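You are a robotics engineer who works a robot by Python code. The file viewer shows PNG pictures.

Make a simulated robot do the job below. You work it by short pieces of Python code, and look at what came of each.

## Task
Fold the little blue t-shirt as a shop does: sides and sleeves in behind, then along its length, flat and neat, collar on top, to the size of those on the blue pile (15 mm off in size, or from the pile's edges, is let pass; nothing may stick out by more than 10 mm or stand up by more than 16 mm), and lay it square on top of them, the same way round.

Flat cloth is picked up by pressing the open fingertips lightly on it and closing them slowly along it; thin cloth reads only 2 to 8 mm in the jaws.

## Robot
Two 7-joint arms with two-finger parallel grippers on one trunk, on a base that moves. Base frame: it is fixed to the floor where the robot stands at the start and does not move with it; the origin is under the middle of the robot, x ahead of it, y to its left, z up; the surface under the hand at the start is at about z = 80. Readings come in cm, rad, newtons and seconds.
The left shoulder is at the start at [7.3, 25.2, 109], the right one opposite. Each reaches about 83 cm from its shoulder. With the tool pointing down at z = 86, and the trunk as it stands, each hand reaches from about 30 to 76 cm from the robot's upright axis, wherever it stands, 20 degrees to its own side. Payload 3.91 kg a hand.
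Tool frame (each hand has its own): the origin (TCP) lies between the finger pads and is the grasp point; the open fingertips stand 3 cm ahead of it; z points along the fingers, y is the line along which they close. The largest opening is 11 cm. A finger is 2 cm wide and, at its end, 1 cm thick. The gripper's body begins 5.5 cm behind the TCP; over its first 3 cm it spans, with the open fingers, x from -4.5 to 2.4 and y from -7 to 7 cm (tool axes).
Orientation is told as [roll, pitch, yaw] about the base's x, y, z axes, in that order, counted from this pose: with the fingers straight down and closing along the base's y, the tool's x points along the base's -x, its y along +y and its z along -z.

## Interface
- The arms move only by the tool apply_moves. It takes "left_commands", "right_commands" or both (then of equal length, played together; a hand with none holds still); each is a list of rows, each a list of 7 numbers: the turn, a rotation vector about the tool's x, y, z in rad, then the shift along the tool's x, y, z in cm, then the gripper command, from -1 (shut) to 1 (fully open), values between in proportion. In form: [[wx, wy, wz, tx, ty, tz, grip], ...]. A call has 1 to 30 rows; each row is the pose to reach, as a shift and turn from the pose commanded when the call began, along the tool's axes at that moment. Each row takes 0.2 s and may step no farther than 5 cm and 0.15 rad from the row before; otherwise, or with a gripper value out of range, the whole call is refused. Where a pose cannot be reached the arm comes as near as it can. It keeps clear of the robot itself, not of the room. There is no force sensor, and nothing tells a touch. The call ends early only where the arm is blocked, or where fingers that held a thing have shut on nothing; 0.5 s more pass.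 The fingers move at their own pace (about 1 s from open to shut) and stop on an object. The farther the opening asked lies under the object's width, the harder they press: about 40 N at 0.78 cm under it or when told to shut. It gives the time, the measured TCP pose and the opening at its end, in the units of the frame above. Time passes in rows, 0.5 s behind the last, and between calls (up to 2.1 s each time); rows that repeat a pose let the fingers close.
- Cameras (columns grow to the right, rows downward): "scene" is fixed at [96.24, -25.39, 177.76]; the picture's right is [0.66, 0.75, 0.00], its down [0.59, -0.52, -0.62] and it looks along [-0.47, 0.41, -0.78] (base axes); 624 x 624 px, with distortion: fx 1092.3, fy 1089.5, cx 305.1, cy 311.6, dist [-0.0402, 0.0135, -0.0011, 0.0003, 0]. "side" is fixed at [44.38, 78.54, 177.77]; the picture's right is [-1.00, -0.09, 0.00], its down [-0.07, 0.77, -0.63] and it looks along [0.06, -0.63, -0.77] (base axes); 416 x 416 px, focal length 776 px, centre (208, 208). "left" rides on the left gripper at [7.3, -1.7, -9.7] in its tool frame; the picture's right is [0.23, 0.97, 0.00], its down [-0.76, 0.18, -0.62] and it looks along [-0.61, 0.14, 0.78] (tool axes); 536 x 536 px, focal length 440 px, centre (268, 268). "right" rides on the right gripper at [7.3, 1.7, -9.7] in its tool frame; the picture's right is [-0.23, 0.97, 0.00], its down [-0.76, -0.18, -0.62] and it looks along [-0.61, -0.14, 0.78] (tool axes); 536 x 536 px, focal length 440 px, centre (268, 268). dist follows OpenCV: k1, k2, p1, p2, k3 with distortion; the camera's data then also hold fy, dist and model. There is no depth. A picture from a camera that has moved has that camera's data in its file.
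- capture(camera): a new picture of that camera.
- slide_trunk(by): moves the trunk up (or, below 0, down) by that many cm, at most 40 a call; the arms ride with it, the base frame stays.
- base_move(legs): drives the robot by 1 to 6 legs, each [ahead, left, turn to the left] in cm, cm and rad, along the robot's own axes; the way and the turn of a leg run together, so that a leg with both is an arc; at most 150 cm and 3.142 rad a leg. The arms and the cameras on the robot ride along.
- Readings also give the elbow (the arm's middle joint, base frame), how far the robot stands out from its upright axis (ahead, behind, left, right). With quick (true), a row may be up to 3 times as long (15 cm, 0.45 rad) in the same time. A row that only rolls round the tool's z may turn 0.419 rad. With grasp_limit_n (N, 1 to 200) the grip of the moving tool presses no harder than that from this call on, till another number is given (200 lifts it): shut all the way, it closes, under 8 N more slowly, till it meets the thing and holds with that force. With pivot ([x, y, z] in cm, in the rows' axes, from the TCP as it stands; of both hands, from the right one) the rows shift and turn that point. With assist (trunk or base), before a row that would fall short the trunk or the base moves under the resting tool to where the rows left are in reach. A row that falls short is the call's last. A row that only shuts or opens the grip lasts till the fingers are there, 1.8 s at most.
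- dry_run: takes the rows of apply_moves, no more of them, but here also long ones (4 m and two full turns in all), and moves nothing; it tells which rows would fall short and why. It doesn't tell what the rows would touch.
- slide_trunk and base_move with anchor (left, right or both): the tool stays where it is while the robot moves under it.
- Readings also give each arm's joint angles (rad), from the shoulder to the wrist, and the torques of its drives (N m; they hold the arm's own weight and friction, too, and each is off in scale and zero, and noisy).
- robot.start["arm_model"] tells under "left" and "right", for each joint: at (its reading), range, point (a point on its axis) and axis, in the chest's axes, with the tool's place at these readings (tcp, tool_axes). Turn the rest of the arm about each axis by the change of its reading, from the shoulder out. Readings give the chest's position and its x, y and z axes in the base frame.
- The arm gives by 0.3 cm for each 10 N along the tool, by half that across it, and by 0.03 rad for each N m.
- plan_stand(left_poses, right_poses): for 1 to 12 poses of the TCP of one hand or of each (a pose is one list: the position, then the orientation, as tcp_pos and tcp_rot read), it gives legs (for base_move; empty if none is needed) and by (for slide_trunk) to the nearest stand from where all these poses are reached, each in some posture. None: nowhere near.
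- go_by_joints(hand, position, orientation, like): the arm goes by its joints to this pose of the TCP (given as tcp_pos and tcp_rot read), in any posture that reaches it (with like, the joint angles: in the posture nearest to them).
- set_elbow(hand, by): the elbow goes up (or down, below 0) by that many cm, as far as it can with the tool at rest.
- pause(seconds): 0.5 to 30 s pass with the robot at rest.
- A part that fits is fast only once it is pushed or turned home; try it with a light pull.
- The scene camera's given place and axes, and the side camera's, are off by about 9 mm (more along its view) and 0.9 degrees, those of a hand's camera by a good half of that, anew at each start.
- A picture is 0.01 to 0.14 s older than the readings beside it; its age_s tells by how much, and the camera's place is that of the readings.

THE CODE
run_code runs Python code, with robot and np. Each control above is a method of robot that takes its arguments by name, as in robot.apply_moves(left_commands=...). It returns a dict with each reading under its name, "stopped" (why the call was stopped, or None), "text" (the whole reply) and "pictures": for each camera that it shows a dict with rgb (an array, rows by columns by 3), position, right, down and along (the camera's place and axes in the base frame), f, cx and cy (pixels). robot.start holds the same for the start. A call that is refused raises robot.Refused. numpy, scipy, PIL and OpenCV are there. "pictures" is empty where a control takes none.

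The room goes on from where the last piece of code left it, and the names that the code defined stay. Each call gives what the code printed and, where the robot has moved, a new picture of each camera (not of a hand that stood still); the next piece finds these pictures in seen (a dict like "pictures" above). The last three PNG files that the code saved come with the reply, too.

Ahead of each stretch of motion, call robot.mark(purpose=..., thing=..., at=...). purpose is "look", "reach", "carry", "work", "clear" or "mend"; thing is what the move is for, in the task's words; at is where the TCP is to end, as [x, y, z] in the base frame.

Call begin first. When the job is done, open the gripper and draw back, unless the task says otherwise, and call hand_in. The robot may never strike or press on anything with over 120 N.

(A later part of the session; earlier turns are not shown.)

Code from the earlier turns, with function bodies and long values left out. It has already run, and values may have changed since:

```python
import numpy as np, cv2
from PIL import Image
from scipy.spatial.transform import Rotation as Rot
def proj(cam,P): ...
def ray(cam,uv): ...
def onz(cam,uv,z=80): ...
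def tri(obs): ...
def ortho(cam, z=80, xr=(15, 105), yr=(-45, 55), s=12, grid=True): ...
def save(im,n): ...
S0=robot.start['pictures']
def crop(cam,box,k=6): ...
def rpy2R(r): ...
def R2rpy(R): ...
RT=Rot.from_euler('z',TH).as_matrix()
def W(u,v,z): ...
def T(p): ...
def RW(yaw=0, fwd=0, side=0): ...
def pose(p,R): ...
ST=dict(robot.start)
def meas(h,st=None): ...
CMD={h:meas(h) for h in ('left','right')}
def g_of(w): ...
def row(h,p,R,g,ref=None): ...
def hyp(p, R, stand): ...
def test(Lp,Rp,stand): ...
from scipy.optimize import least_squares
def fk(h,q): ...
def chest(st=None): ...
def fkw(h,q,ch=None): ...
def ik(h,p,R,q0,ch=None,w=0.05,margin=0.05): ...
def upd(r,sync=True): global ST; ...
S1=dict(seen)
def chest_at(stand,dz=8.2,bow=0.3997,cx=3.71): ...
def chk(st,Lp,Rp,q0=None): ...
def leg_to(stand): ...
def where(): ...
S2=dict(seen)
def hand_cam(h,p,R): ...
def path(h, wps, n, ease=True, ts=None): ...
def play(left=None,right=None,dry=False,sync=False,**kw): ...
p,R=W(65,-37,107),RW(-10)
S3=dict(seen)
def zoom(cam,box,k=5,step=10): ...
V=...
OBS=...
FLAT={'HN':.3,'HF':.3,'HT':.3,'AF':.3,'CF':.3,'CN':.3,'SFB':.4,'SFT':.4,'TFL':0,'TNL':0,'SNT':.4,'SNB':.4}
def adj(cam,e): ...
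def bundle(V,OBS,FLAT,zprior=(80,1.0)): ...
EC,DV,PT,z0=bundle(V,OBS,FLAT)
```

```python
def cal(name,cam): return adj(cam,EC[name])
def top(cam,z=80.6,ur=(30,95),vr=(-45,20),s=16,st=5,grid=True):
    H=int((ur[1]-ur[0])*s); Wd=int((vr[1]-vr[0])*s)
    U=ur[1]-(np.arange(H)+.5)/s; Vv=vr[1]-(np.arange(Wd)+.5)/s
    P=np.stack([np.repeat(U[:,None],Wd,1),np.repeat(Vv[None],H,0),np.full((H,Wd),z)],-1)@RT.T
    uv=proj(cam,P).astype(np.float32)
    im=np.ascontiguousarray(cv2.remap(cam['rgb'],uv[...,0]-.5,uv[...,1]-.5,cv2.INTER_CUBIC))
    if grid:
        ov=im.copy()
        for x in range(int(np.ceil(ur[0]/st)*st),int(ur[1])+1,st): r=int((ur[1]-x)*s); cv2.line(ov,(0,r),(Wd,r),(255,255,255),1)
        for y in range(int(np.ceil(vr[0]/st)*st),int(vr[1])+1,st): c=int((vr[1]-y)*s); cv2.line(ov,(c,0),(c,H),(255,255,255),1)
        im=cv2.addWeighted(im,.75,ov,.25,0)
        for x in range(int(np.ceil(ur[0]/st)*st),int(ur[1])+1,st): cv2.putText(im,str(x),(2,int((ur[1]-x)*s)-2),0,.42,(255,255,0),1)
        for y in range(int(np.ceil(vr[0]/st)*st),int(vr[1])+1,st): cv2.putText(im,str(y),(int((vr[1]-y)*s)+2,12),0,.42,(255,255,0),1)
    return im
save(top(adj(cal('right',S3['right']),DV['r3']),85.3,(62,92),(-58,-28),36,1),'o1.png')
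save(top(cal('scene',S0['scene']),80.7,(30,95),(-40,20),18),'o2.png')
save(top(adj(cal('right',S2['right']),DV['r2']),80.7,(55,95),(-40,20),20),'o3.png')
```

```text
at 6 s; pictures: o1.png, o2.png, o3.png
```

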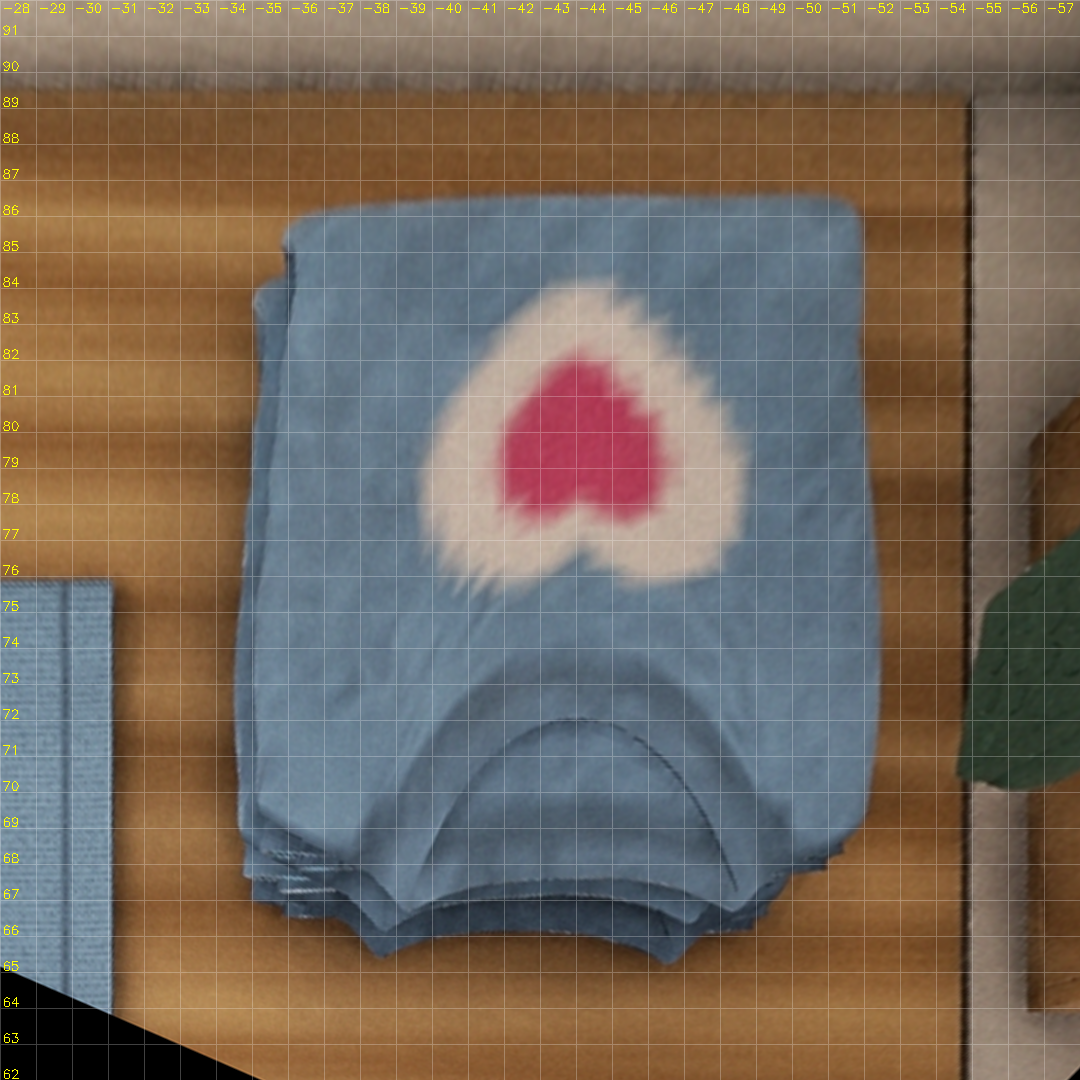

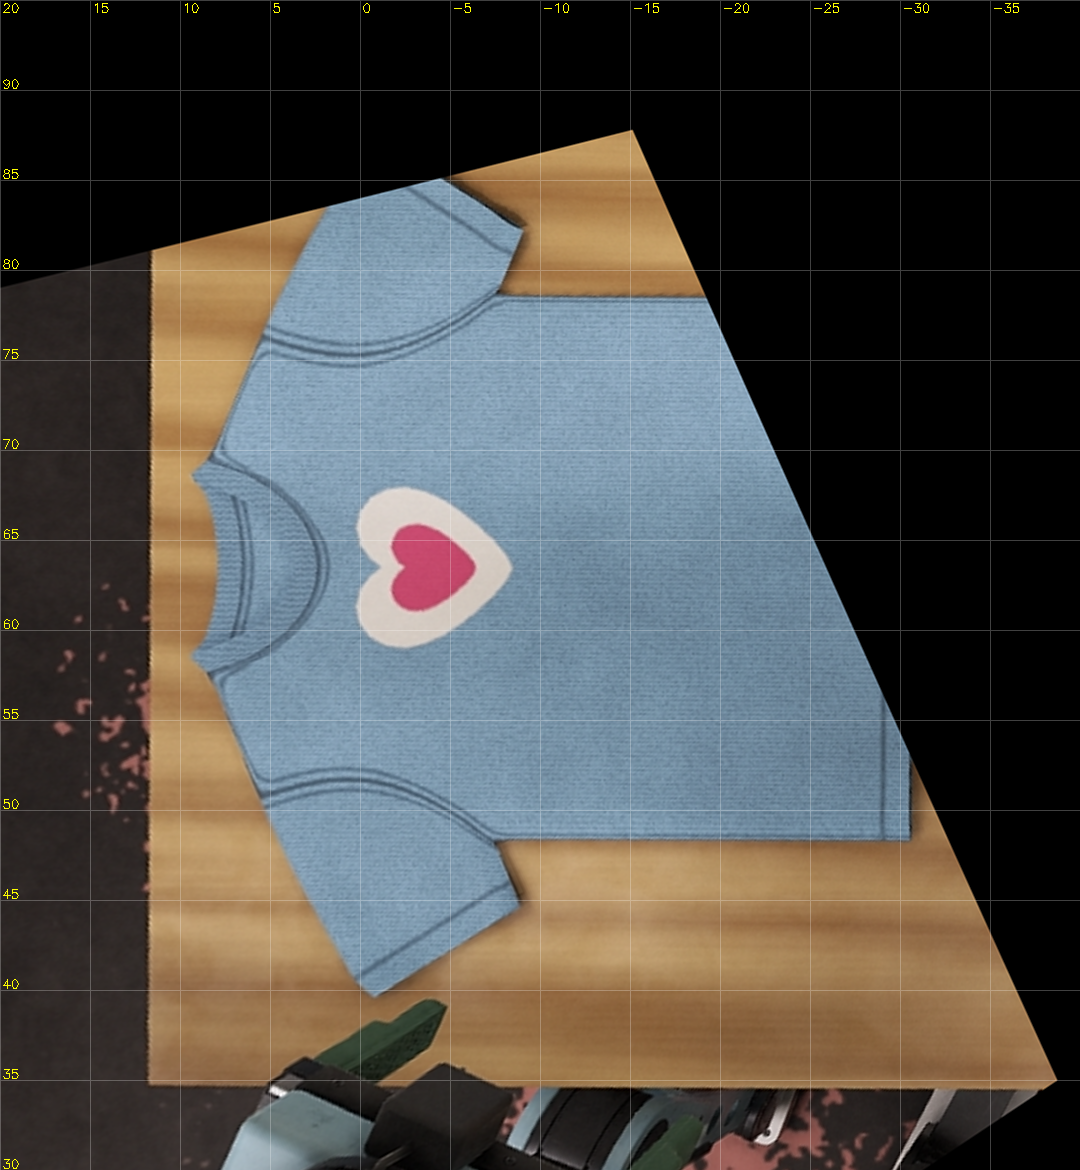

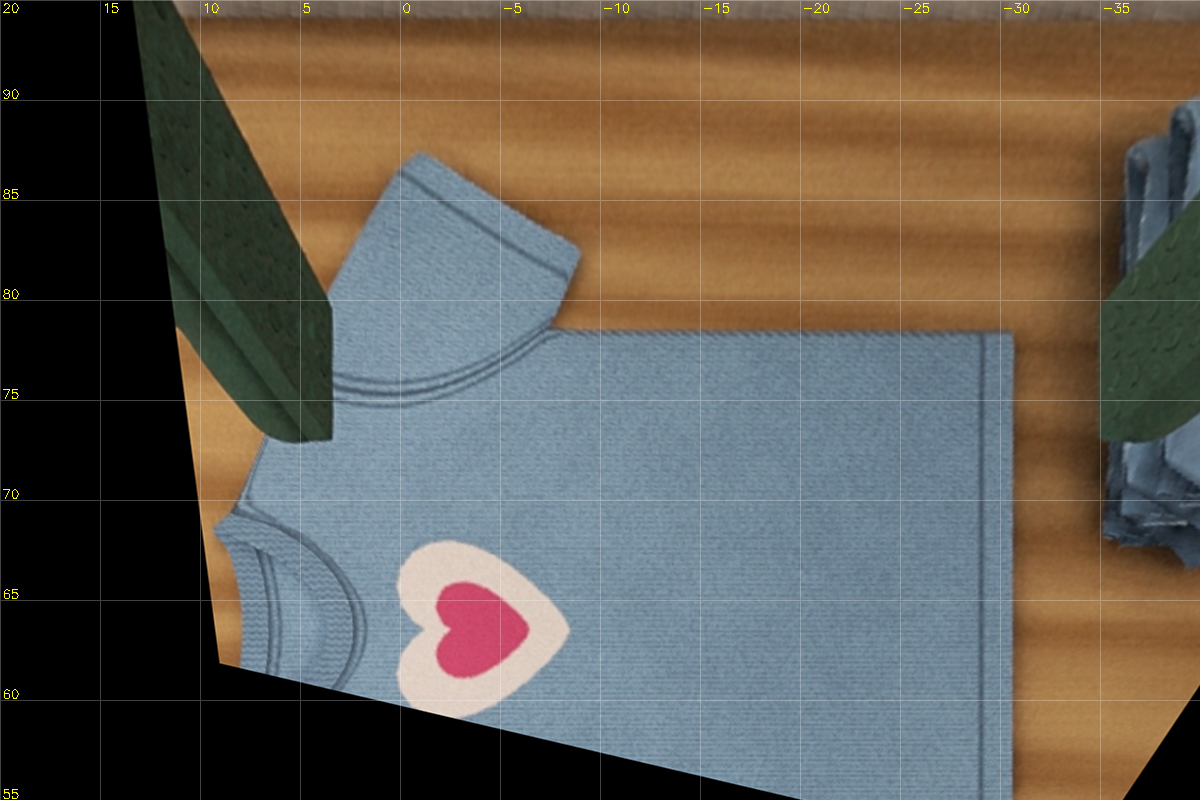

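```python
pL,RL=W(68,6.5,98),RW(-90)
qL,e,er=ik('left',pL,RL,np.array([1.9,0.5,-1.5,1.3,1.35,-1.4,-0.7])); print(qL.round(2),e,er)
q0=np.array(ST['left_joint angles'])
for s in np.linspace(0,1,9):
    p,R,pts,_=fkw('left',q0+s*(qL-q0)); print(T(p).round(0),(RT.T@R[:,2]).round(2),T(pts[3]).round(0),T(pts[5]).round(0))
# can the present posture get there by rows?
l=path('left',[(W(60,20,108),RW(-40),11),(pL,RL,4)],16)
play(left=l,dry=True)
```

```text
[ 1.92  0.47 -1.5   1.31  1.51 -1.61 -0.73] 1.313956512189069e-05 1.722094238804976e-06
[ 59.  25. 118.] [-0.01 -0.01 -1.  ] [ 30.  36. 137.] [ 59.  25. 137.]
[ 55.  38. 119.] [ 0.09 -0.05 -1.  ] [ 23.  42. 135.] [ 54.  39. 138.]
[ 51.  47. 114.] [ 0.13 -0.15 -0.98] [ 18.  46. 129.] [ 48.  50. 132.]
[ 49.  49. 105.] [ 0.13 -0.29 -0.95] [ 17.  48. 121.] [ 47.  55. 123.]
[51. 45. 97.] [ 0.08 -0.42 -0.9 ] [ 19.  48. 113.] [ 50.  53. 114.]
[56. 36. 92.] [-0.01 -0.48 -0.87] [ 25.  45. 108.] [ 56.  46. 109.]
[61. 26. 91.] [-0.1  -0.44 -0.89] [ 33.  41. 107.] [ 63.  34. 108.]
[65. 15. 93.] [-0.12 -0.27 -0.96] [ 40.  35. 110.] [ 68.  20. 112.]
[68.  7. 98.] [-0. -0. -1.] [ 45.  27. 116.] [ 68.   6. 117.]
left hand would fall short: row 14, 15, 16 (row 14: joint 2 at its end (1 is at the shoulder); short by 0.3 cm and 0.017 rad; another posture of the arm reaches the last pose; with assist the robot looks for a place from which the rows are in reach)
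at 6 s; pictures: scene, side
```

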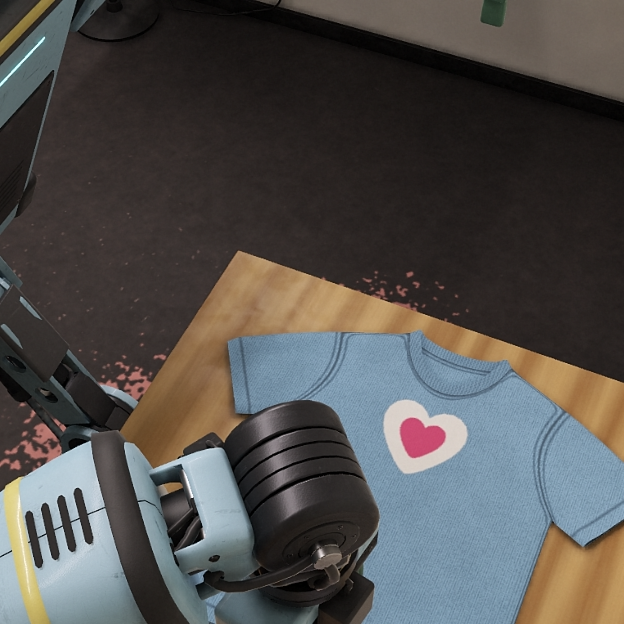

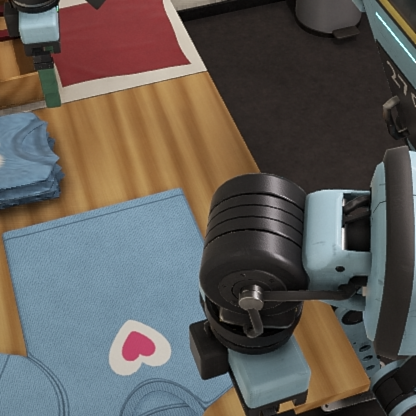

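```python
robot.mark(purpose='reach',thing='blue t-shirt, shoulder',at=list(W(72,5.3,83.4)))
try:
    r=upd(robot.go_by_joints(hand='left',position=list(map(float,pL)),orientation=list(map(float,R2rpy(RL))),like=list(map(float,qL)))); where()
except robot.Refused as e: print('refused',e)
```

```text
stand [  8.7 -10.3] 0.0
left [67.99  6.47 98.02] cmd [67.99  6.47 98.02] z-axis [ 0. -0. -1.] w 10.99 q [1.878, 0.468, -1.429, 1.314, 1.468, -1.642, -0.733] tq [28.02, 0.97, 5.77, 1.79, -0.01, -0.07, 0.09]
right [ 64.96 -37.   107.04] cmd [ 64.96 -37.   107.04] z-axis [ 0.  0. -1.] w 10.99 q [2.061, 0.731, -1.454, 1.475, 1.627, -1.751, 0.929] tq [18.91, -0.89, 5.51, 1.45, 0.16, -0.48, -0.05]
at 12 s; pictures: scene, left, side
```

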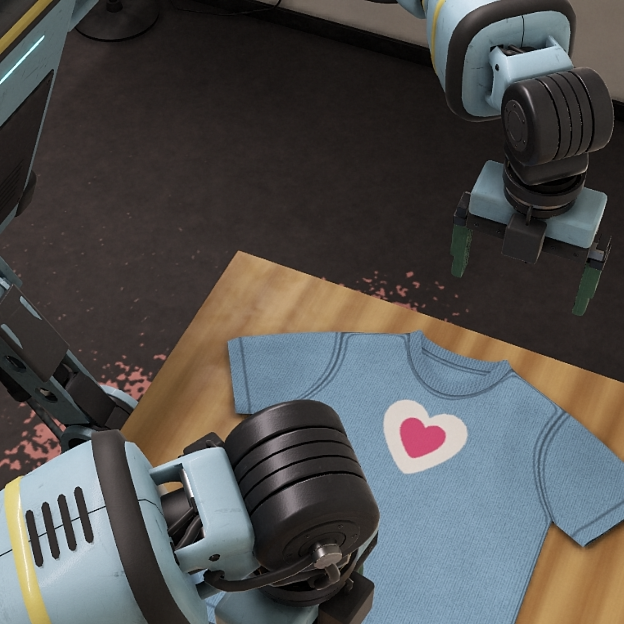

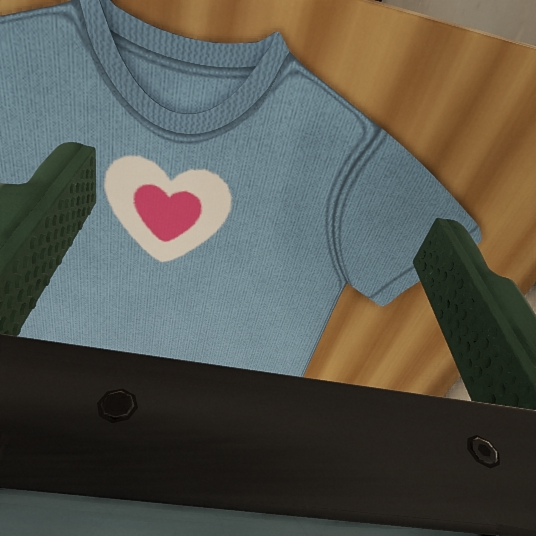

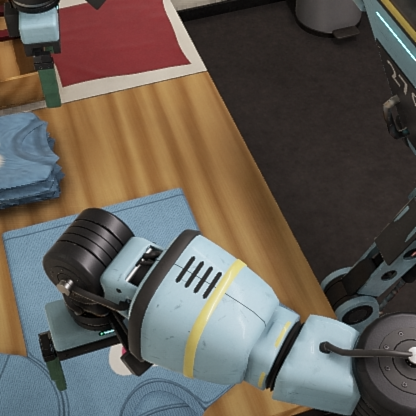

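```python
S4=dict(seen)
UF=72.0
l=path('left',[(W(71.5,5.5,90),RW(-90),6),(W(UF,5.3,85),RW(-90),4.2)],14)
rr=path('right',[(W(71,-30,93),RW(75),6),(W(UF,-29.2,85),RW(90),4.2)],14)
print(max(Rot.from_matrix(a[1].T@b[1]).magnitude() for a,b in zip(rr[:-1],rr[1:])))
l=path('left',[(W(71.5,5.5,90),RW(-90),6),(W(UF,5.3,85),RW(-90),4.2)],17)
rr=path('right',[(W(71,-30,93),RW(70),6),(W(UF,-29.2,85),RW(90),4.2)],17)
t=play(l,rr,dry=True)
if 'every row' in t:
    robot.mark(purpose='reach',thing='blue t-shirt, far fold line',at=list(W(UF,-29.2,83.4)))
    r=play(l,rr); where()
```

```text
0.16092215718560052
every row is in reach
stand [  8.7 -10.3] 0.0
left [71.97  5.36 84.94] cmd [72.   5.3 85. ] z-axis [-0.01  0.   -1.  ] w 4.09 q [1.71, 0.272, -1.504, 0.904, 1.377, -1.422, -0.929] tq [29.57, 0.17, 4.33, 2.05, 0.09, -0.17, -0.02]
right [ 71.93 -29.31  84.96] cmd [ 72.  -29.2  85. ] z-axis [-0.   -0.01 -1.  ] w 4.23 q [1.749, 0.351, -1.595, 0.951, 1.456, -1.375, -0.951] tq [21.03, 0.89, 3.87, 2.54, 0.09, -0.57, -0.01]
at 16 s; pictures: scene, right, left, side
```

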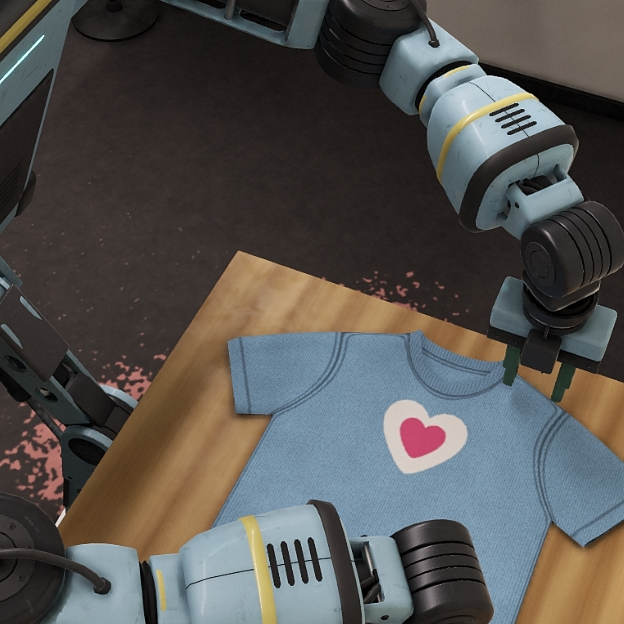

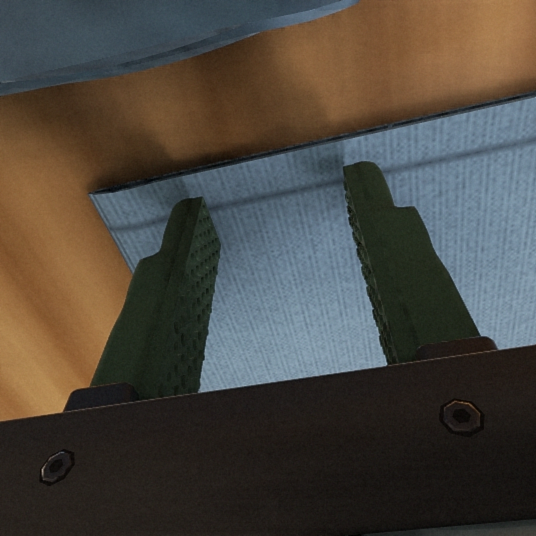

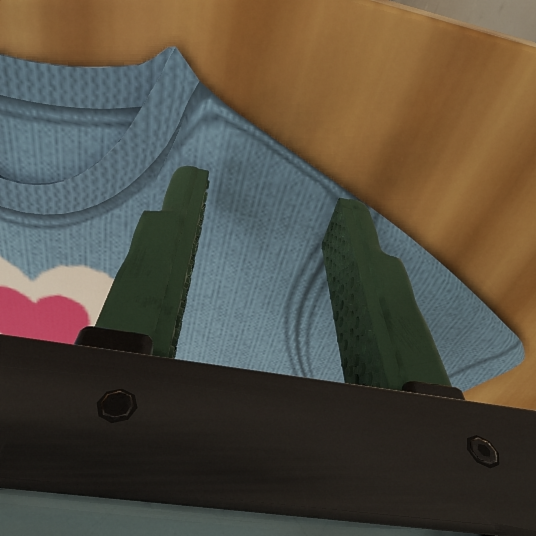

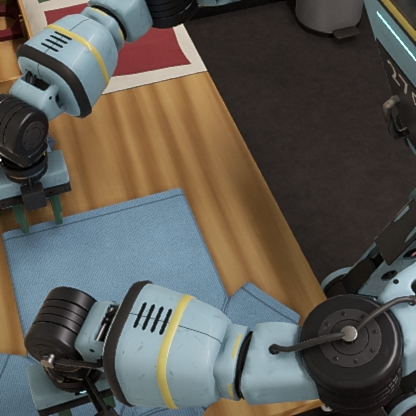

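```python
S5=dict(seen)
def tips(h,dz=0,st=None):
    p,R=meas(h,st); w=(st or ST)[h+'_grip_width']
    return [np.array([p+R@np.array([x,s*y,3])+[0,0,dz] for x,y in ((-1,w/2),(1,w/2),(1,w/2+1),(-1,w/2+1))]) for s in (1,-1)]
def draw_tips(h,cam,k=2,zs=(None,80.6)):
    im=np.array(Image.fromarray(cam['rgb']).resize((536*k,536*k),Image.BICUBIC))
    for z,col in zip(zs,((255,0,0),(255,255,0))):
        for q in tips(h):
            if z is not None: q=q.copy(); q[:,2]=z
            cv2.polylines(im,[np.round(proj(cal(h,cam),q)*k).astype(np.int32)],True,col,1)
    for n,P in PT.items():
        uv=proj(cal(h,cam),P)*k
        if np.all(np.abs(uv)<3000): cv2.circle(im,tuple(int(x) for x in uv),4,(255,0,255),1)
    return im
save(draw_tips('left',S5['left']),'z1.png'); save(draw_tips('right',S5['right']),'z2.png')
```

```text
at 16 s; pictures: z1.png, z2.png
```

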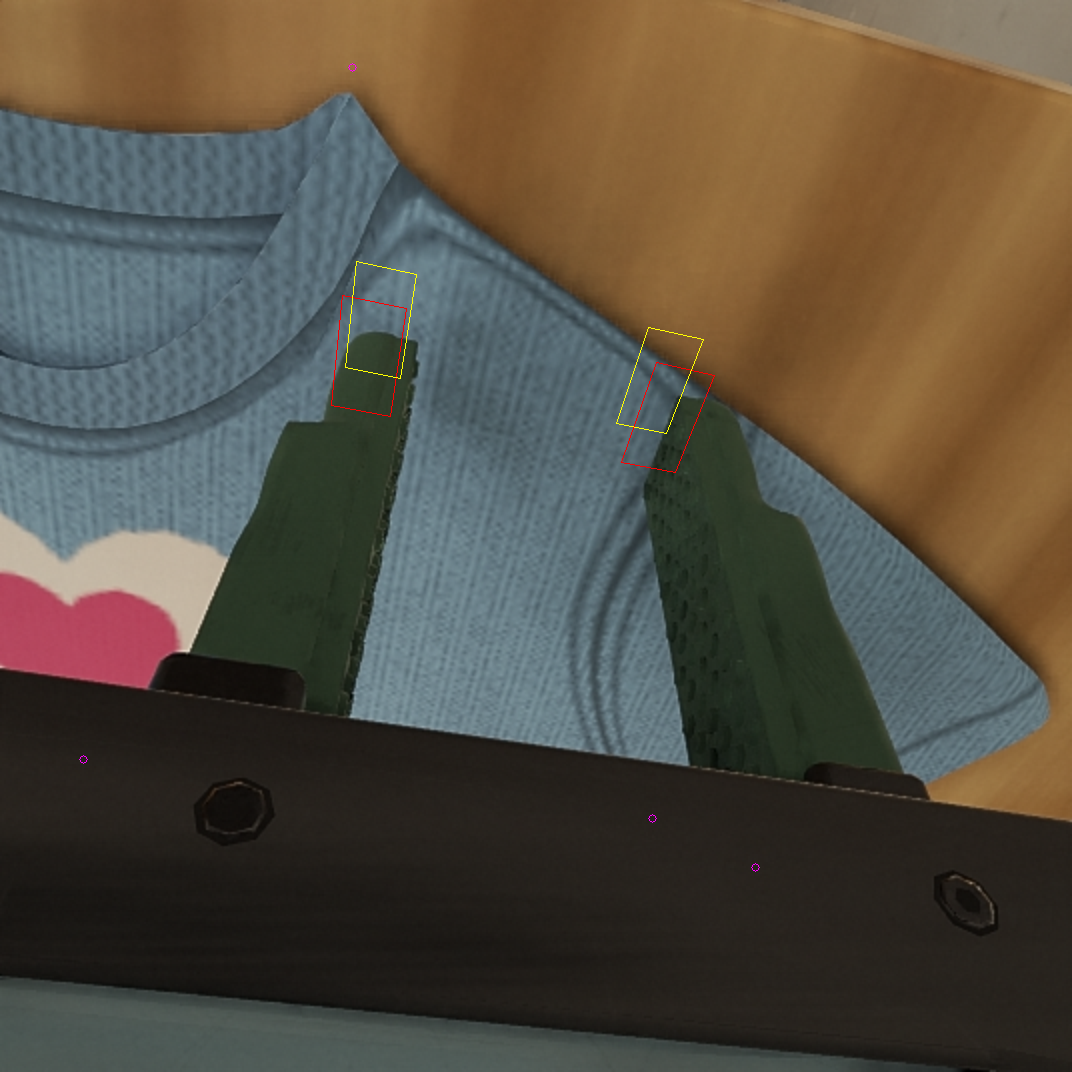

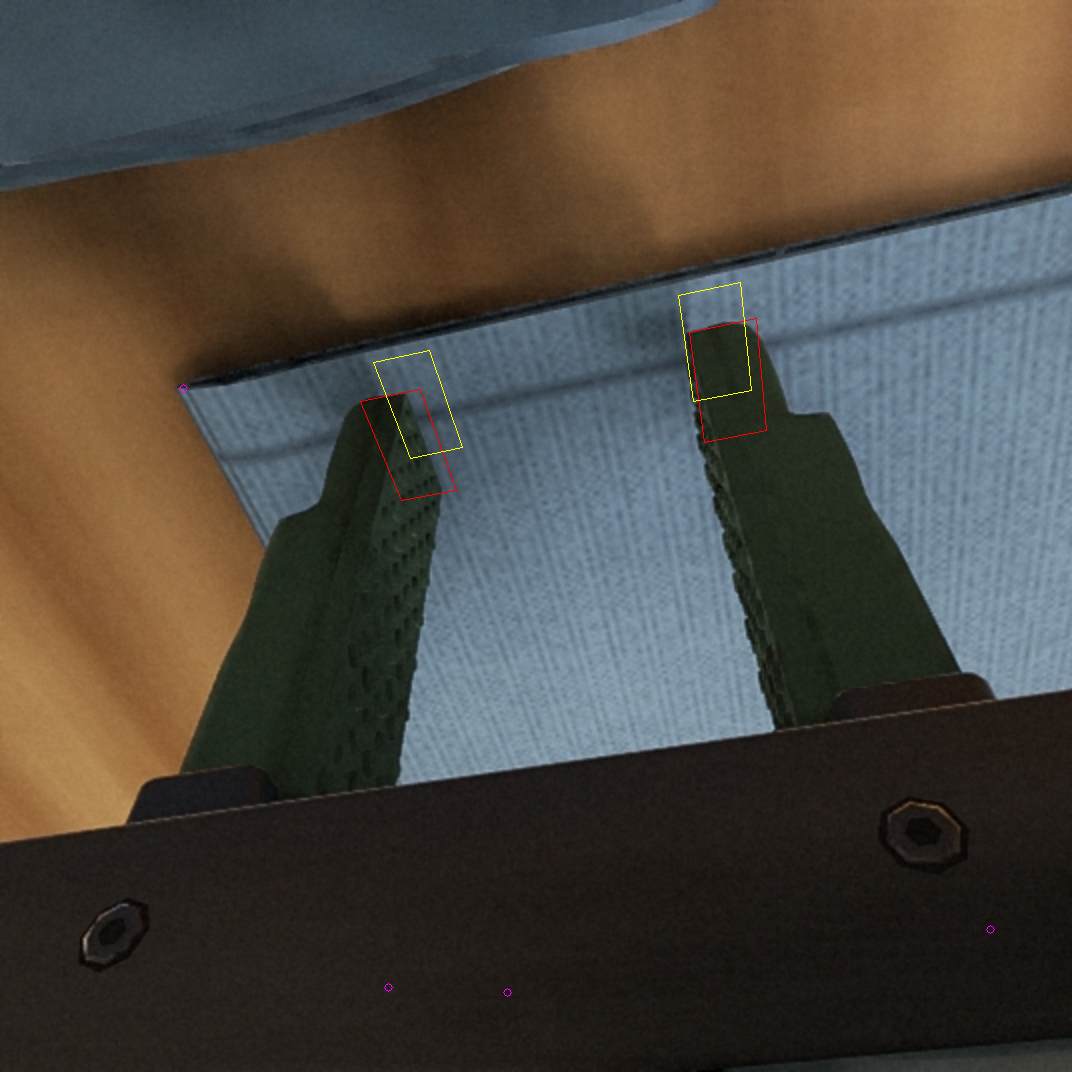

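```python
def cam_in_tool(h,cam,st):
    p,R=meas(h,st); c=dict(cam); c['position']=R.T@(cam['position']-p)
    for k in('right','down','along'): c[k]=R.T@cam[k]
    return c
CT={h:cam_in_tool(h,S5[h],ST) for h in('left','right')}
FO={'left':[((1,-1,10.99),(95.5,148)),((-1,-1,10.99),(95,206)),((1,1,10.99),(441,218)),((-1,1,10.99),(413,262)),((1,-1,4.09),(208.5,171)),((1,1,4.09),(339,199.5)),((-1,1,4.09),(322,243))],
    'right':[((1,-1,10.99),(105,217)),((-1,-1,10.99),(129,262)),((1,1,10.99),(460.5,142)),((-1,1,10.99),(459,198)),((1,-1,4.23),(203,197)),((-1,-1,4.23),(221,247)),((1,1,4.23),(344,167))]}
V.update(l4=('left',S4['left']),l5=('left',S5['left']),r5=('right',S5['right']))
OBS['CF'].update(l4=(279,31),l5=(174,46)); OBS['HT'].update(l4=(163,263)); OBS['AF'].update(l4=(346,283)); OBS['SFB'].update(l4=(382,306)); OBS['HF'].update(r5=(89,194))
OBS['HT'].pop('l1'); OBS['CF'].pop('l1'); OBS['PSL'].pop('sd')
def bundle(V,OBS,FLAT,zprior=(80,1.0),show=True):
    cams=['scene','side','right','left']; vs=list(V); ps=list(OBS)
    P0=np.array([tri([(V[v][1],uv) for v,uv in OBS[p].items()])[0] for p in ps])
    def unpack(x): return x[:24].reshape(4,6),x[24:24+6*len(vs)].reshape(-1,6),x[24+6*len(vs):-3].reshape(-1,3),x[-1],x[-3:-1]
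    def f(x,show=False):
        E,D,P,z0,g=unpack(x); res=[]
        C={v:adj(adj(V[v][1],E[cams.index(V[v][0])]),D[i]) for i,v in enumerate(vs)}
        for j,p in enumerate(ps):
            rr={v:proj(C[v],P[j])-np.array(uv) for v,uv in OBS[p].items()}
            res+=list(rr.values())
            if p in FLAT: res.append([(P[j,2]-z0-FLAT[p])/.15])
            if show: print(p,T(P[j]).round(2),{v:round(float(np.linalg.norm(e)),1) for v,e in rr.items()})
        for h in FO:
            c=adj(CT[h],E[cams.index(h)])
            rr=[(proj(c,[a*(1+g[0]),b*(w/2+g[1]),3])-np.array(uv))/1.5 for (a,b,w),uv in FO[h]]; res+=rr
            if show: print(h,np.round(np.linalg.norm(rr,axis=1)*1.5,1))
        res.append(g/.15)
        res.append((E[:2]/np.array([.6,.6,.9,.011,.011,.011])).ravel()); res.append((E[2:]/np.array([.35,.35,.45,.006,.006,.006])).ravel())
        for i,v in enumerate(vs): res.append(D[i]/(np.array([.2,.2,.2,.004,.004,.004]) if V[v][0] in('left','right') else 1e-4))
        res.append([(z0-zprior[0])/zprior[1]])
        return np.concatenate(res)
    s=least_squares(f,np.r_[np.zeros(24+6*len(vs)),P0.ravel(),0,0,80],loss='soft_l1',x_scale='jac')
    f(s.x,show); E,D,P,z0,g=unpack(s.x); print('z0',z0,g); print(E.round(3))
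    for i,v in enumerate(vs): print(v,T(adj(V[v][1],D[i])['position']-V[v][1]['position']).round(2),end='; ')
    return dict(zip(cams,E)),dict(zip(vs,D)),dict(zip(ps,P)),z0
EC,DV,PT,z0=bundle(V,OBS,FLAT)
save(draw_tips('left',S5['left']),'z1.png'); save(draw_tips('right',S5['right']),'z2.png')
```

```text
HN [ 48.32 -30.51  80.62] {'sc': 0.3, 'r0': 0.3, 'r1': 0.2, 'sd': 0.4}
HF [ 78.21 -30.62  80.62] {'r0': 0.1, 'r1': 0.2, 'r2': 0.3, 'r3': 0.5, 'sd': 1.4, 'r5': 0.1}
HT [63.33 -8.52 80.66] {'sc': 0.4, 'sd': 0.3, 'r2': 0.8, 'l4': 0.8}
AF [78.29 -7.6  80.5 ] {'sc': 0.6, 'l0': 0.5, 'sd': 1.0, 'r2': 0.9, 'l1': 1.1, 'l4': 1.8}
CF [68.27  9.22 80.56] {'sc': 0.9, 'l0': 0.7, 'r2': 0.3, 'l2': 0.4, 'l4': 0.2, 'l5': 0.1}
CN [58.35  9.21 80.6 ] {'sc': 0.6, 'l0': 0.5, 'l1': 0.2}
SFB [81.9  -9.1  80.73] {'sc': 0.4, 'l0': 1.0, 'l1': 0.6, 'r2': 0.7, 'l4': 0.5}
SFT [86.97 -0.95 80.65] {'l0': 0.7, 'l1': 1.5, 'r2': 0.6}
TFL [93.71 11.52 80.28] {'l0': 0.1, 'l1': 0.4, 'l2': 0.4}
TNL [34.46 11.98 80.18] {'sc': 0.5, 'sd': 0.8}
SNT [39.51 -0.92 80.73] {'sc': 0.3, 'sd': 0.5}
SNB [44.52 -9.1  80.75] {'sc': 0.3, 'sd': 0.5}
PCL [ 66.44 -39.19  85.43] {'r3': 0.5, 'r1': 0.1, 'r2': 0.5, 'sd': 0.4}
PCR [ 66.5  -48.3   85.29] {'r3': 0.4, 'r1': 0.5, 'sd': 0.7}
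PSL [ 69.28 -34.99  85.79] {'r3': 1.8, 'r1': 0.8, 'r2': 1.5}
PSR [ 68.98 -51.8   85.42] {'r3': 0.8, 'r1': 0.4, 'sd': 2.0}
PFL [ 85.32 -35.85  85.03] {'r3': 0.1, 'r2': 0.2}
PC2 [ 66.42 -38.76  83.52] {'r3': 0.1, 'r1': 0.3, 'r2': 0.2}
PC3 [ 66.1  -38.91  81.51] {'r3': 0.2, 'r1': 0.2, 'r2': 0.4}
PH3 [ 68.01 -34.99  80.93] {'r3': 0.8, 'r1': 0.4, 'r2': 0.7}
left [1.1 3.5 3.8 0.3 0.7 1.6 1.8]
right [0.4 0.7 0.5 1.4 0.5 2.  0.3]
z0 80.29053002867772 [-0.04069101  0.10266205]
[[ 0.015  0.252  0.647 -0.001 -0.001  0.002]
 [ 0.374 -0.328  0.719  0.019 -0.001 -0.009]
 [-0.125 -0.108  0.61   0.005 -0.012 -0.003]
 [-0.164 -0.329 -0.062 -0.009  0.005  0.007]]
sc [ 0. -0. -0.]; sd [-0. -0. -0.]; r0 [-0.11 -0.08  0.01]; r1 [-0.01 -0.06 -0.04]; r2 [-0.01 -0.07 -0.05]; r3 [-0.03  0.03 -0.06]; l0 [0.04 0.05 0.09]; l1 [0.03 0.08 0.03]; l2 [0.09 0.01 0.01]; l4 [0.11 0.11 0.08]; l5 [ 0.06 -0.08  0.01]; r5 [-0.13  0.05 -0.04];
at 16 s; pictures: z1.png, z2.png
```

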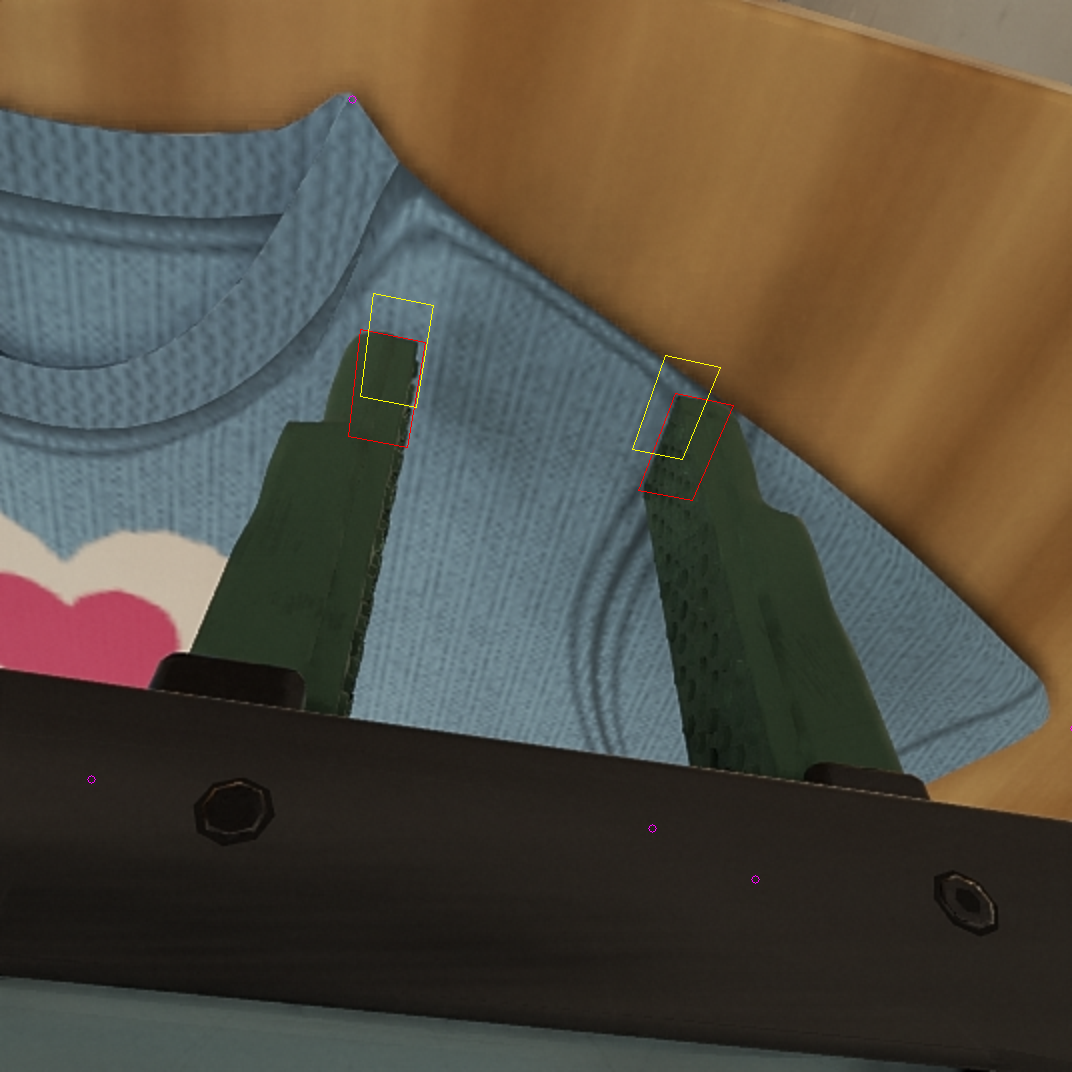

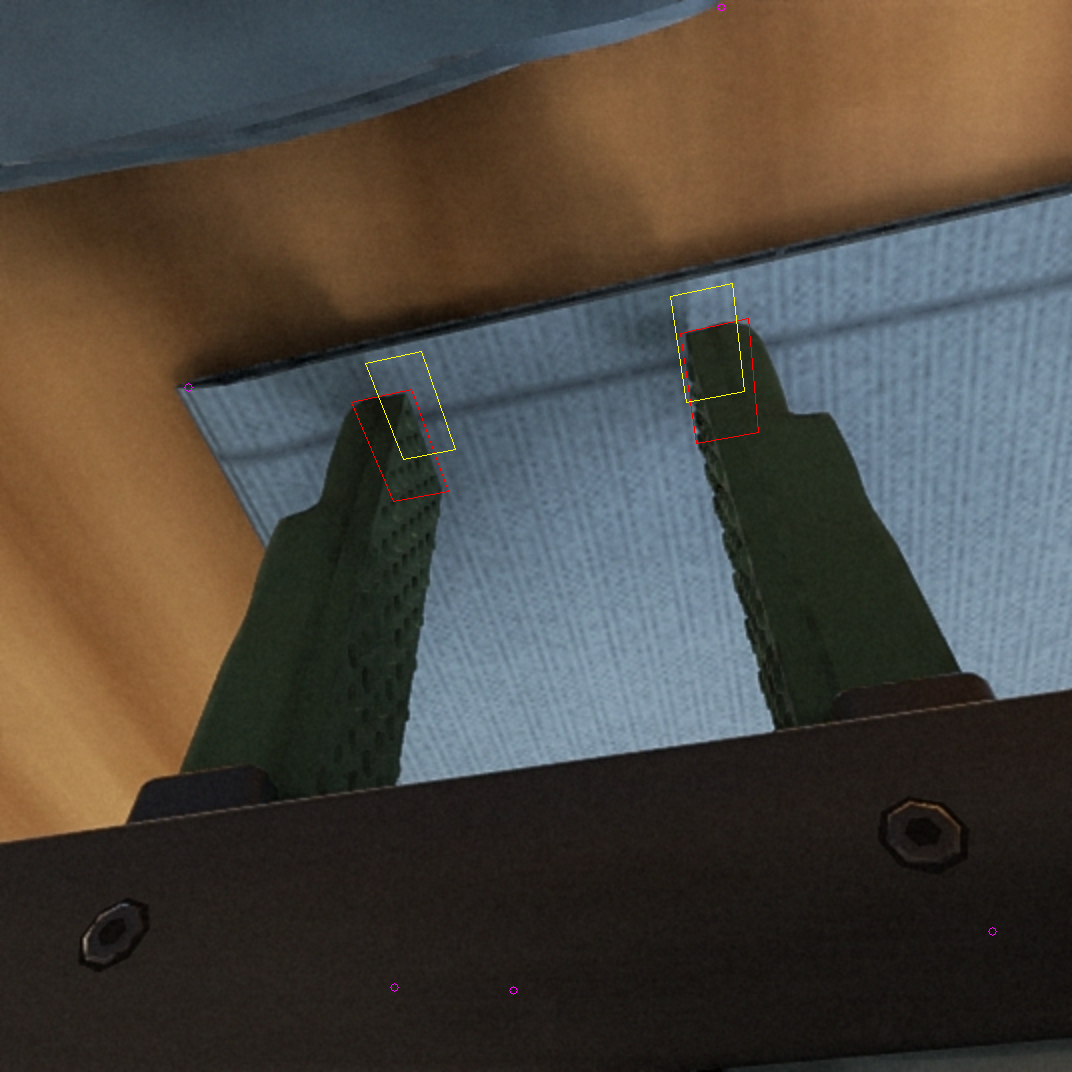

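```python
def force(h,base):
    q=ST[h+'_joint angles']; p,R,pts,axs=fkw(h,q); tip=p+3*R[:,2]
    J=np.array([np.cross(a,(tip-c)/100) for a,c in zip(axs,pts)])
    dt=np.array(ST[h+'_joint torques'])-np.array(base[h+'_joint torques'])
    wt=np.array([1,1,1.5,1.5,3,3,3])
    F=-np.linalg.lstsq(J*wt[:,None],dt*wt,rcond=None)[0]
    jz=J[:,2]*wt; fz=-(jz@(dt*wt))/(jz@jz)
    return T(F).round(1),round(fz,1)
B=dict(ST)
UF=71.8
def both(zl,zr,w,n,**kw):
    return play(path('left',[(W(UF,4.9,zl),RW(-90),w)],n),path('right',[(W(UF,-29.1,zr),RW(90),w)],n),**kw)
r=both(83.3,83.3,4.2,3); where()
for h in('left','right'): print(h,force(h,B))
```

```text
stand [  8.7 -10.3] 0.0
left [71.76  4.98 83.29] cmd [71.8  4.9 83.3] z-axis [-0.01  0.01 -1.  ] w 4.09 q [1.684, 0.255, -1.508, 0.88, 1.363, -1.398, -0.932] tq [28.69, 1.05, 4.21, 2.9, 0.01, -0.05, 0.05]
right [ 71.8  -29.26  83.5 ] cmd [ 71.8 -29.1  83.3] z-axis [ 0.   -0.01 -1.  ] w 4.23 q [1.724, 0.342, -1.597, 0.935, 1.44, -1.353, -0.962] tq [18.1, -1.37, 3.18, 2.88, 0.29, -0.46, -0.05]
left (array([-0.1,  0.2,  1.2]), np.float64(1.1))
right (array([ 0.1, -2.1,  4.9]), np.float64(4.3))
at 17 s; pictures: scene, right, left, side
```

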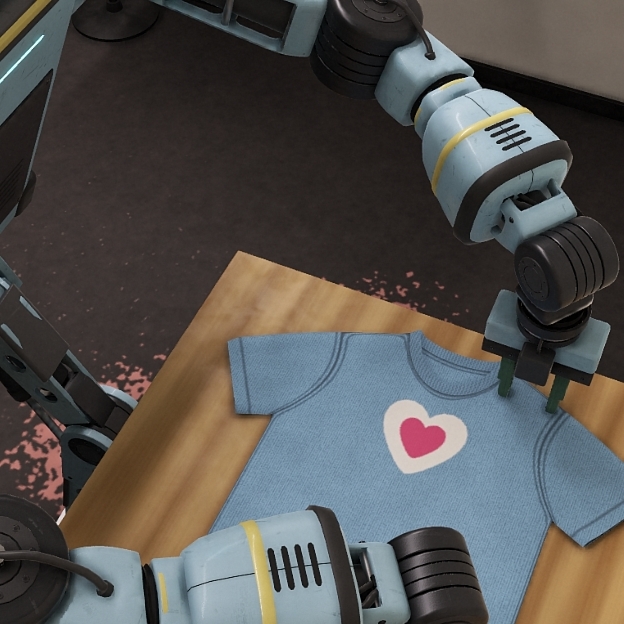

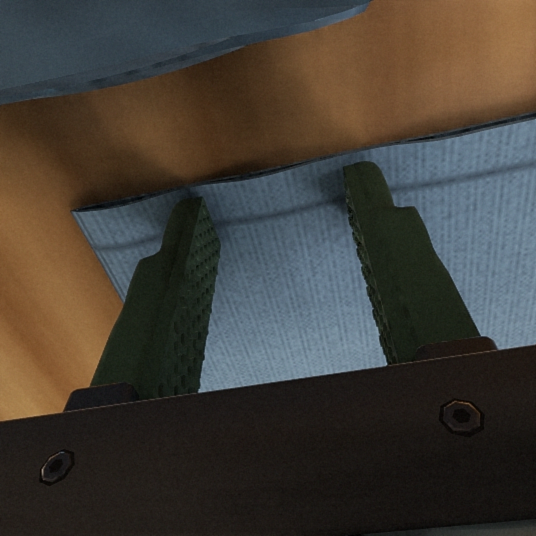

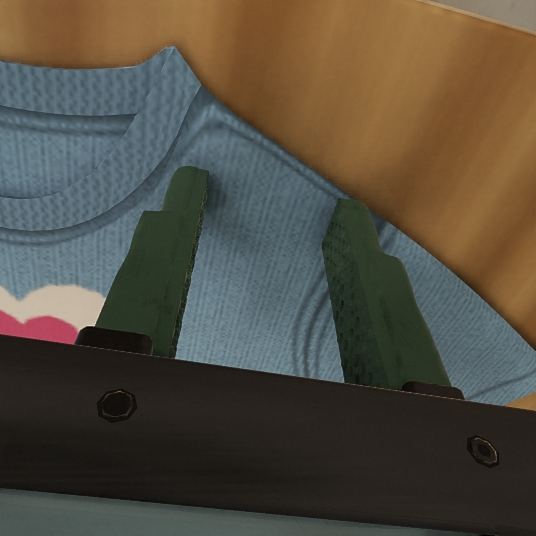

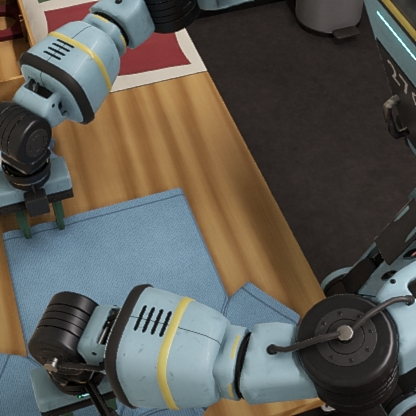

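```python
r=both(82.98,83.3,4.2,1); where()
for h in('left','right'): print(h,force(h,B))
```

```text
stand [  8.7 -10.3] 0.0
left [71.74  5.01 82.99] cmd [71.8   4.9  82.98] z-axis [-0.01  0.01 -1.  ] w 4.09 q [1.679, 0.253, -1.508, 0.874, 1.361, -1.393, -0.935] tq [28.74, 0.03, 4.22, 2.29, 0.09, -0.1, -0.03]
right [ 71.81 -29.25  83.5 ] cmd [ 71.8 -29.1  83.3] z-axis [ 0.   -0.01 -1.  ] w 4.23 q [1.726, 0.342, -1.597, 0.935, 1.44, -1.353, -0.962] tq [18.81, -0.51, 2.99, 3.3, 0.37, -0.43, -0.01]
left (array([-0.1,  0.4,  1.3]), np.float64(1.1))
right (array([ 0.4, -1.9,  3.9]), np.float64(3.6))
at 17 s; pictures: scene, left, side
```

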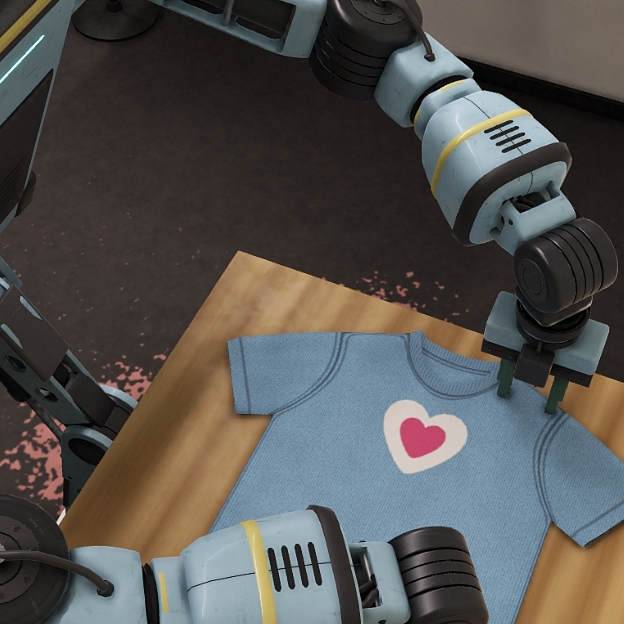

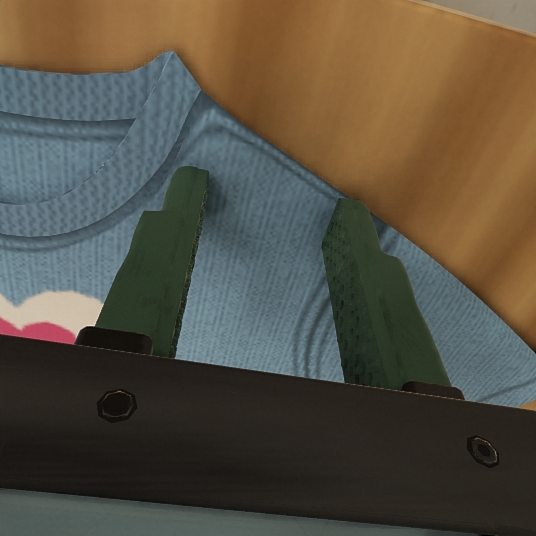

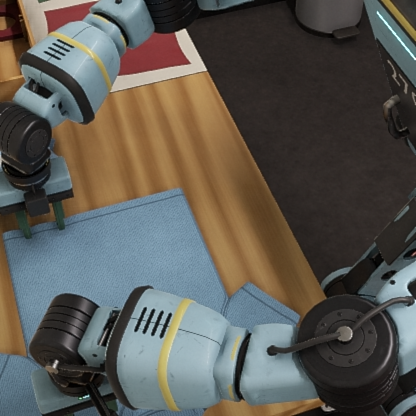

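```python
r=both(82.68,83.3,4.2,1); where()
for h in('left','right'): print(h,force(h,B))
```

```text
stand [  8.7 -10.3] 0.0
left [71.8   4.95 82.86] cmd [71.8   4.9  82.68] z-axis [-0.01  0.01 -1.  ] w 4.09 q [1.677, 0.248, -1.506, 0.864, 1.36, -1.391, -0.941] tq [26.08, 0.64, 3.51, 2.51, 0.05, 0.0, 0.07]
right [ 71.8  -29.25  83.5 ] cmd [ 71.8 -29.1  83.3] z-axis [ 0.   -0.01 -1.  ] w 4.23 q [1.724, 0.34, -1.597, 0.935, 1.44, -1.353, -0.962] tq [18.16, -0.43, 2.97, 2.64, 0.42, -0.48, -0.05]
left (array([-0.3,  0.6,  5.6]), np.float64(5.2))
right (array([ 0.3, -1.5,  4.8]), np.float64(4.5))
at 18 s; pictures: scene, side
```

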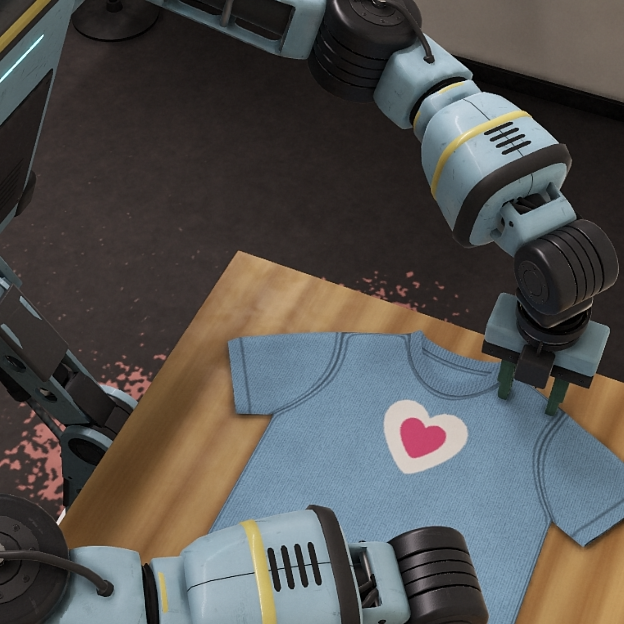

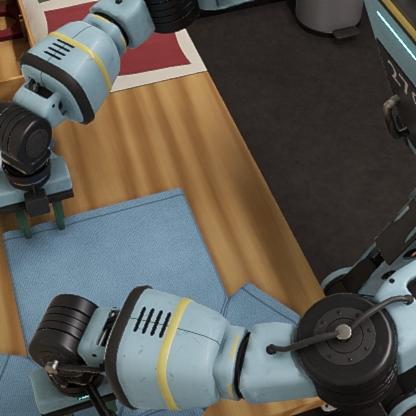

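```python
def grip_rows(h,ws): return [(CMD[h][0],CMD[h][1],g_of(w)) for w in ws]
ws=[3.6,3.0,2.4,1.8,1.2,0.6,0]
r=play(grip_rows('left',ws),grip_rows('right',ws)); where()
for h in('left','right'): print(h,force(h,B))
```

```text
stand [  8.7 -10.3] 0.0
left [71.76  4.95 82.86] cmd [71.8   4.9  82.68] z-axis [-0. -0. -1.] w 0.32 q [1.676, 0.253, -1.503, 0.874, 1.36, -1.386, -0.946] tq [26.6, 0.93, 3.53, 1.84, 0.0, -0.35, 0.06]
right [ 71.83 -29.19  83.52] cmd [ 71.8 -29.1  83.3] z-axis [ 0.01 -0.   -1.  ] w 0.59 q [1.724, 0.342, -1.593, 0.937, 1.438, -1.349, -0.962] tq [17.68, -0.14, 2.53, 2.34, 0.12, -0.41, -0.18]
left (array([ 0.6, -0.6,  4.2]), np.float64(4.7))
right (array([-0.6, -0.9,  6.3]), np.float64(5.6))
at 25 s; pictures: scene, right, left, side
```

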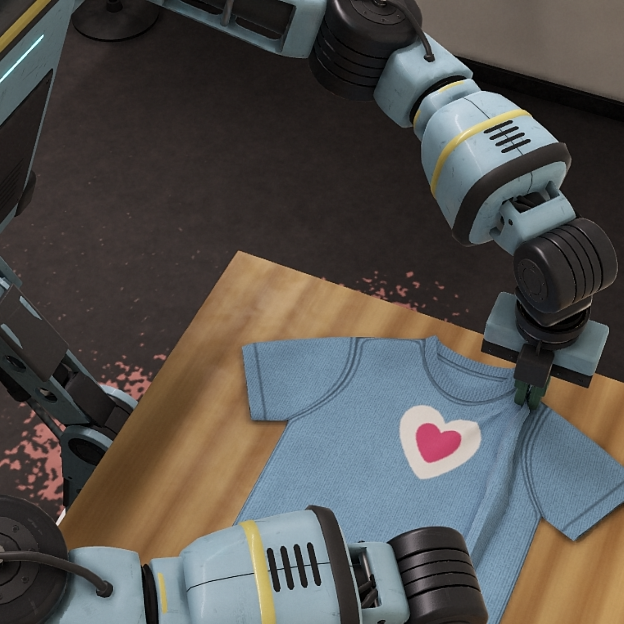

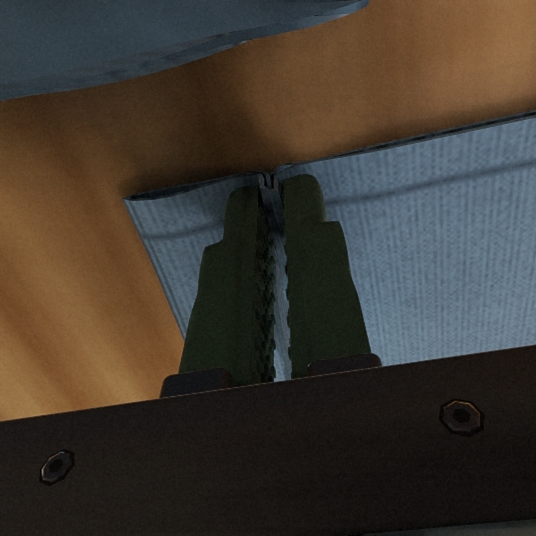

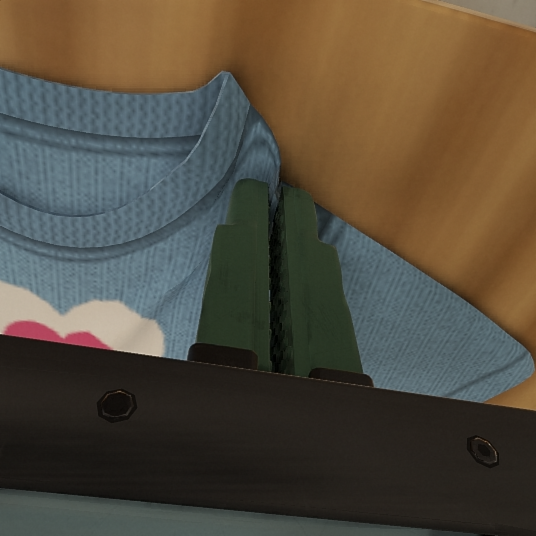

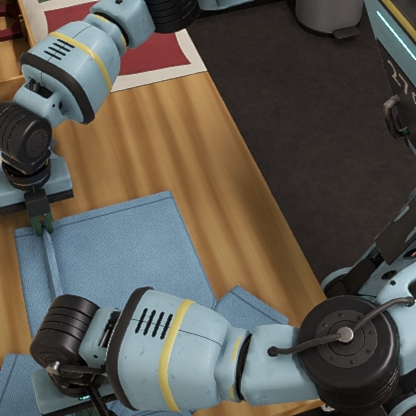

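```python
S6=dict(seen)
save(np.hstack([crop(S6['right'],(200,140,340,260),5),crop(S6['left'],(200,110,340,230),5)]),'z1.png')
save(top(cal('scene',S6['scene']),80.6,(30,95),(-40,20),18),'o2.png')
save(np.hstack([top(cal('left',S6['left']),80.0,(58,90),(-10,14),24,1),top(cal('right',S6['right']),80.6,(58,90),(-38,-14),24,1)]),'o3.png')
```

```text
at 25 s; pictures: z1.png, o2.png, o3.png
```

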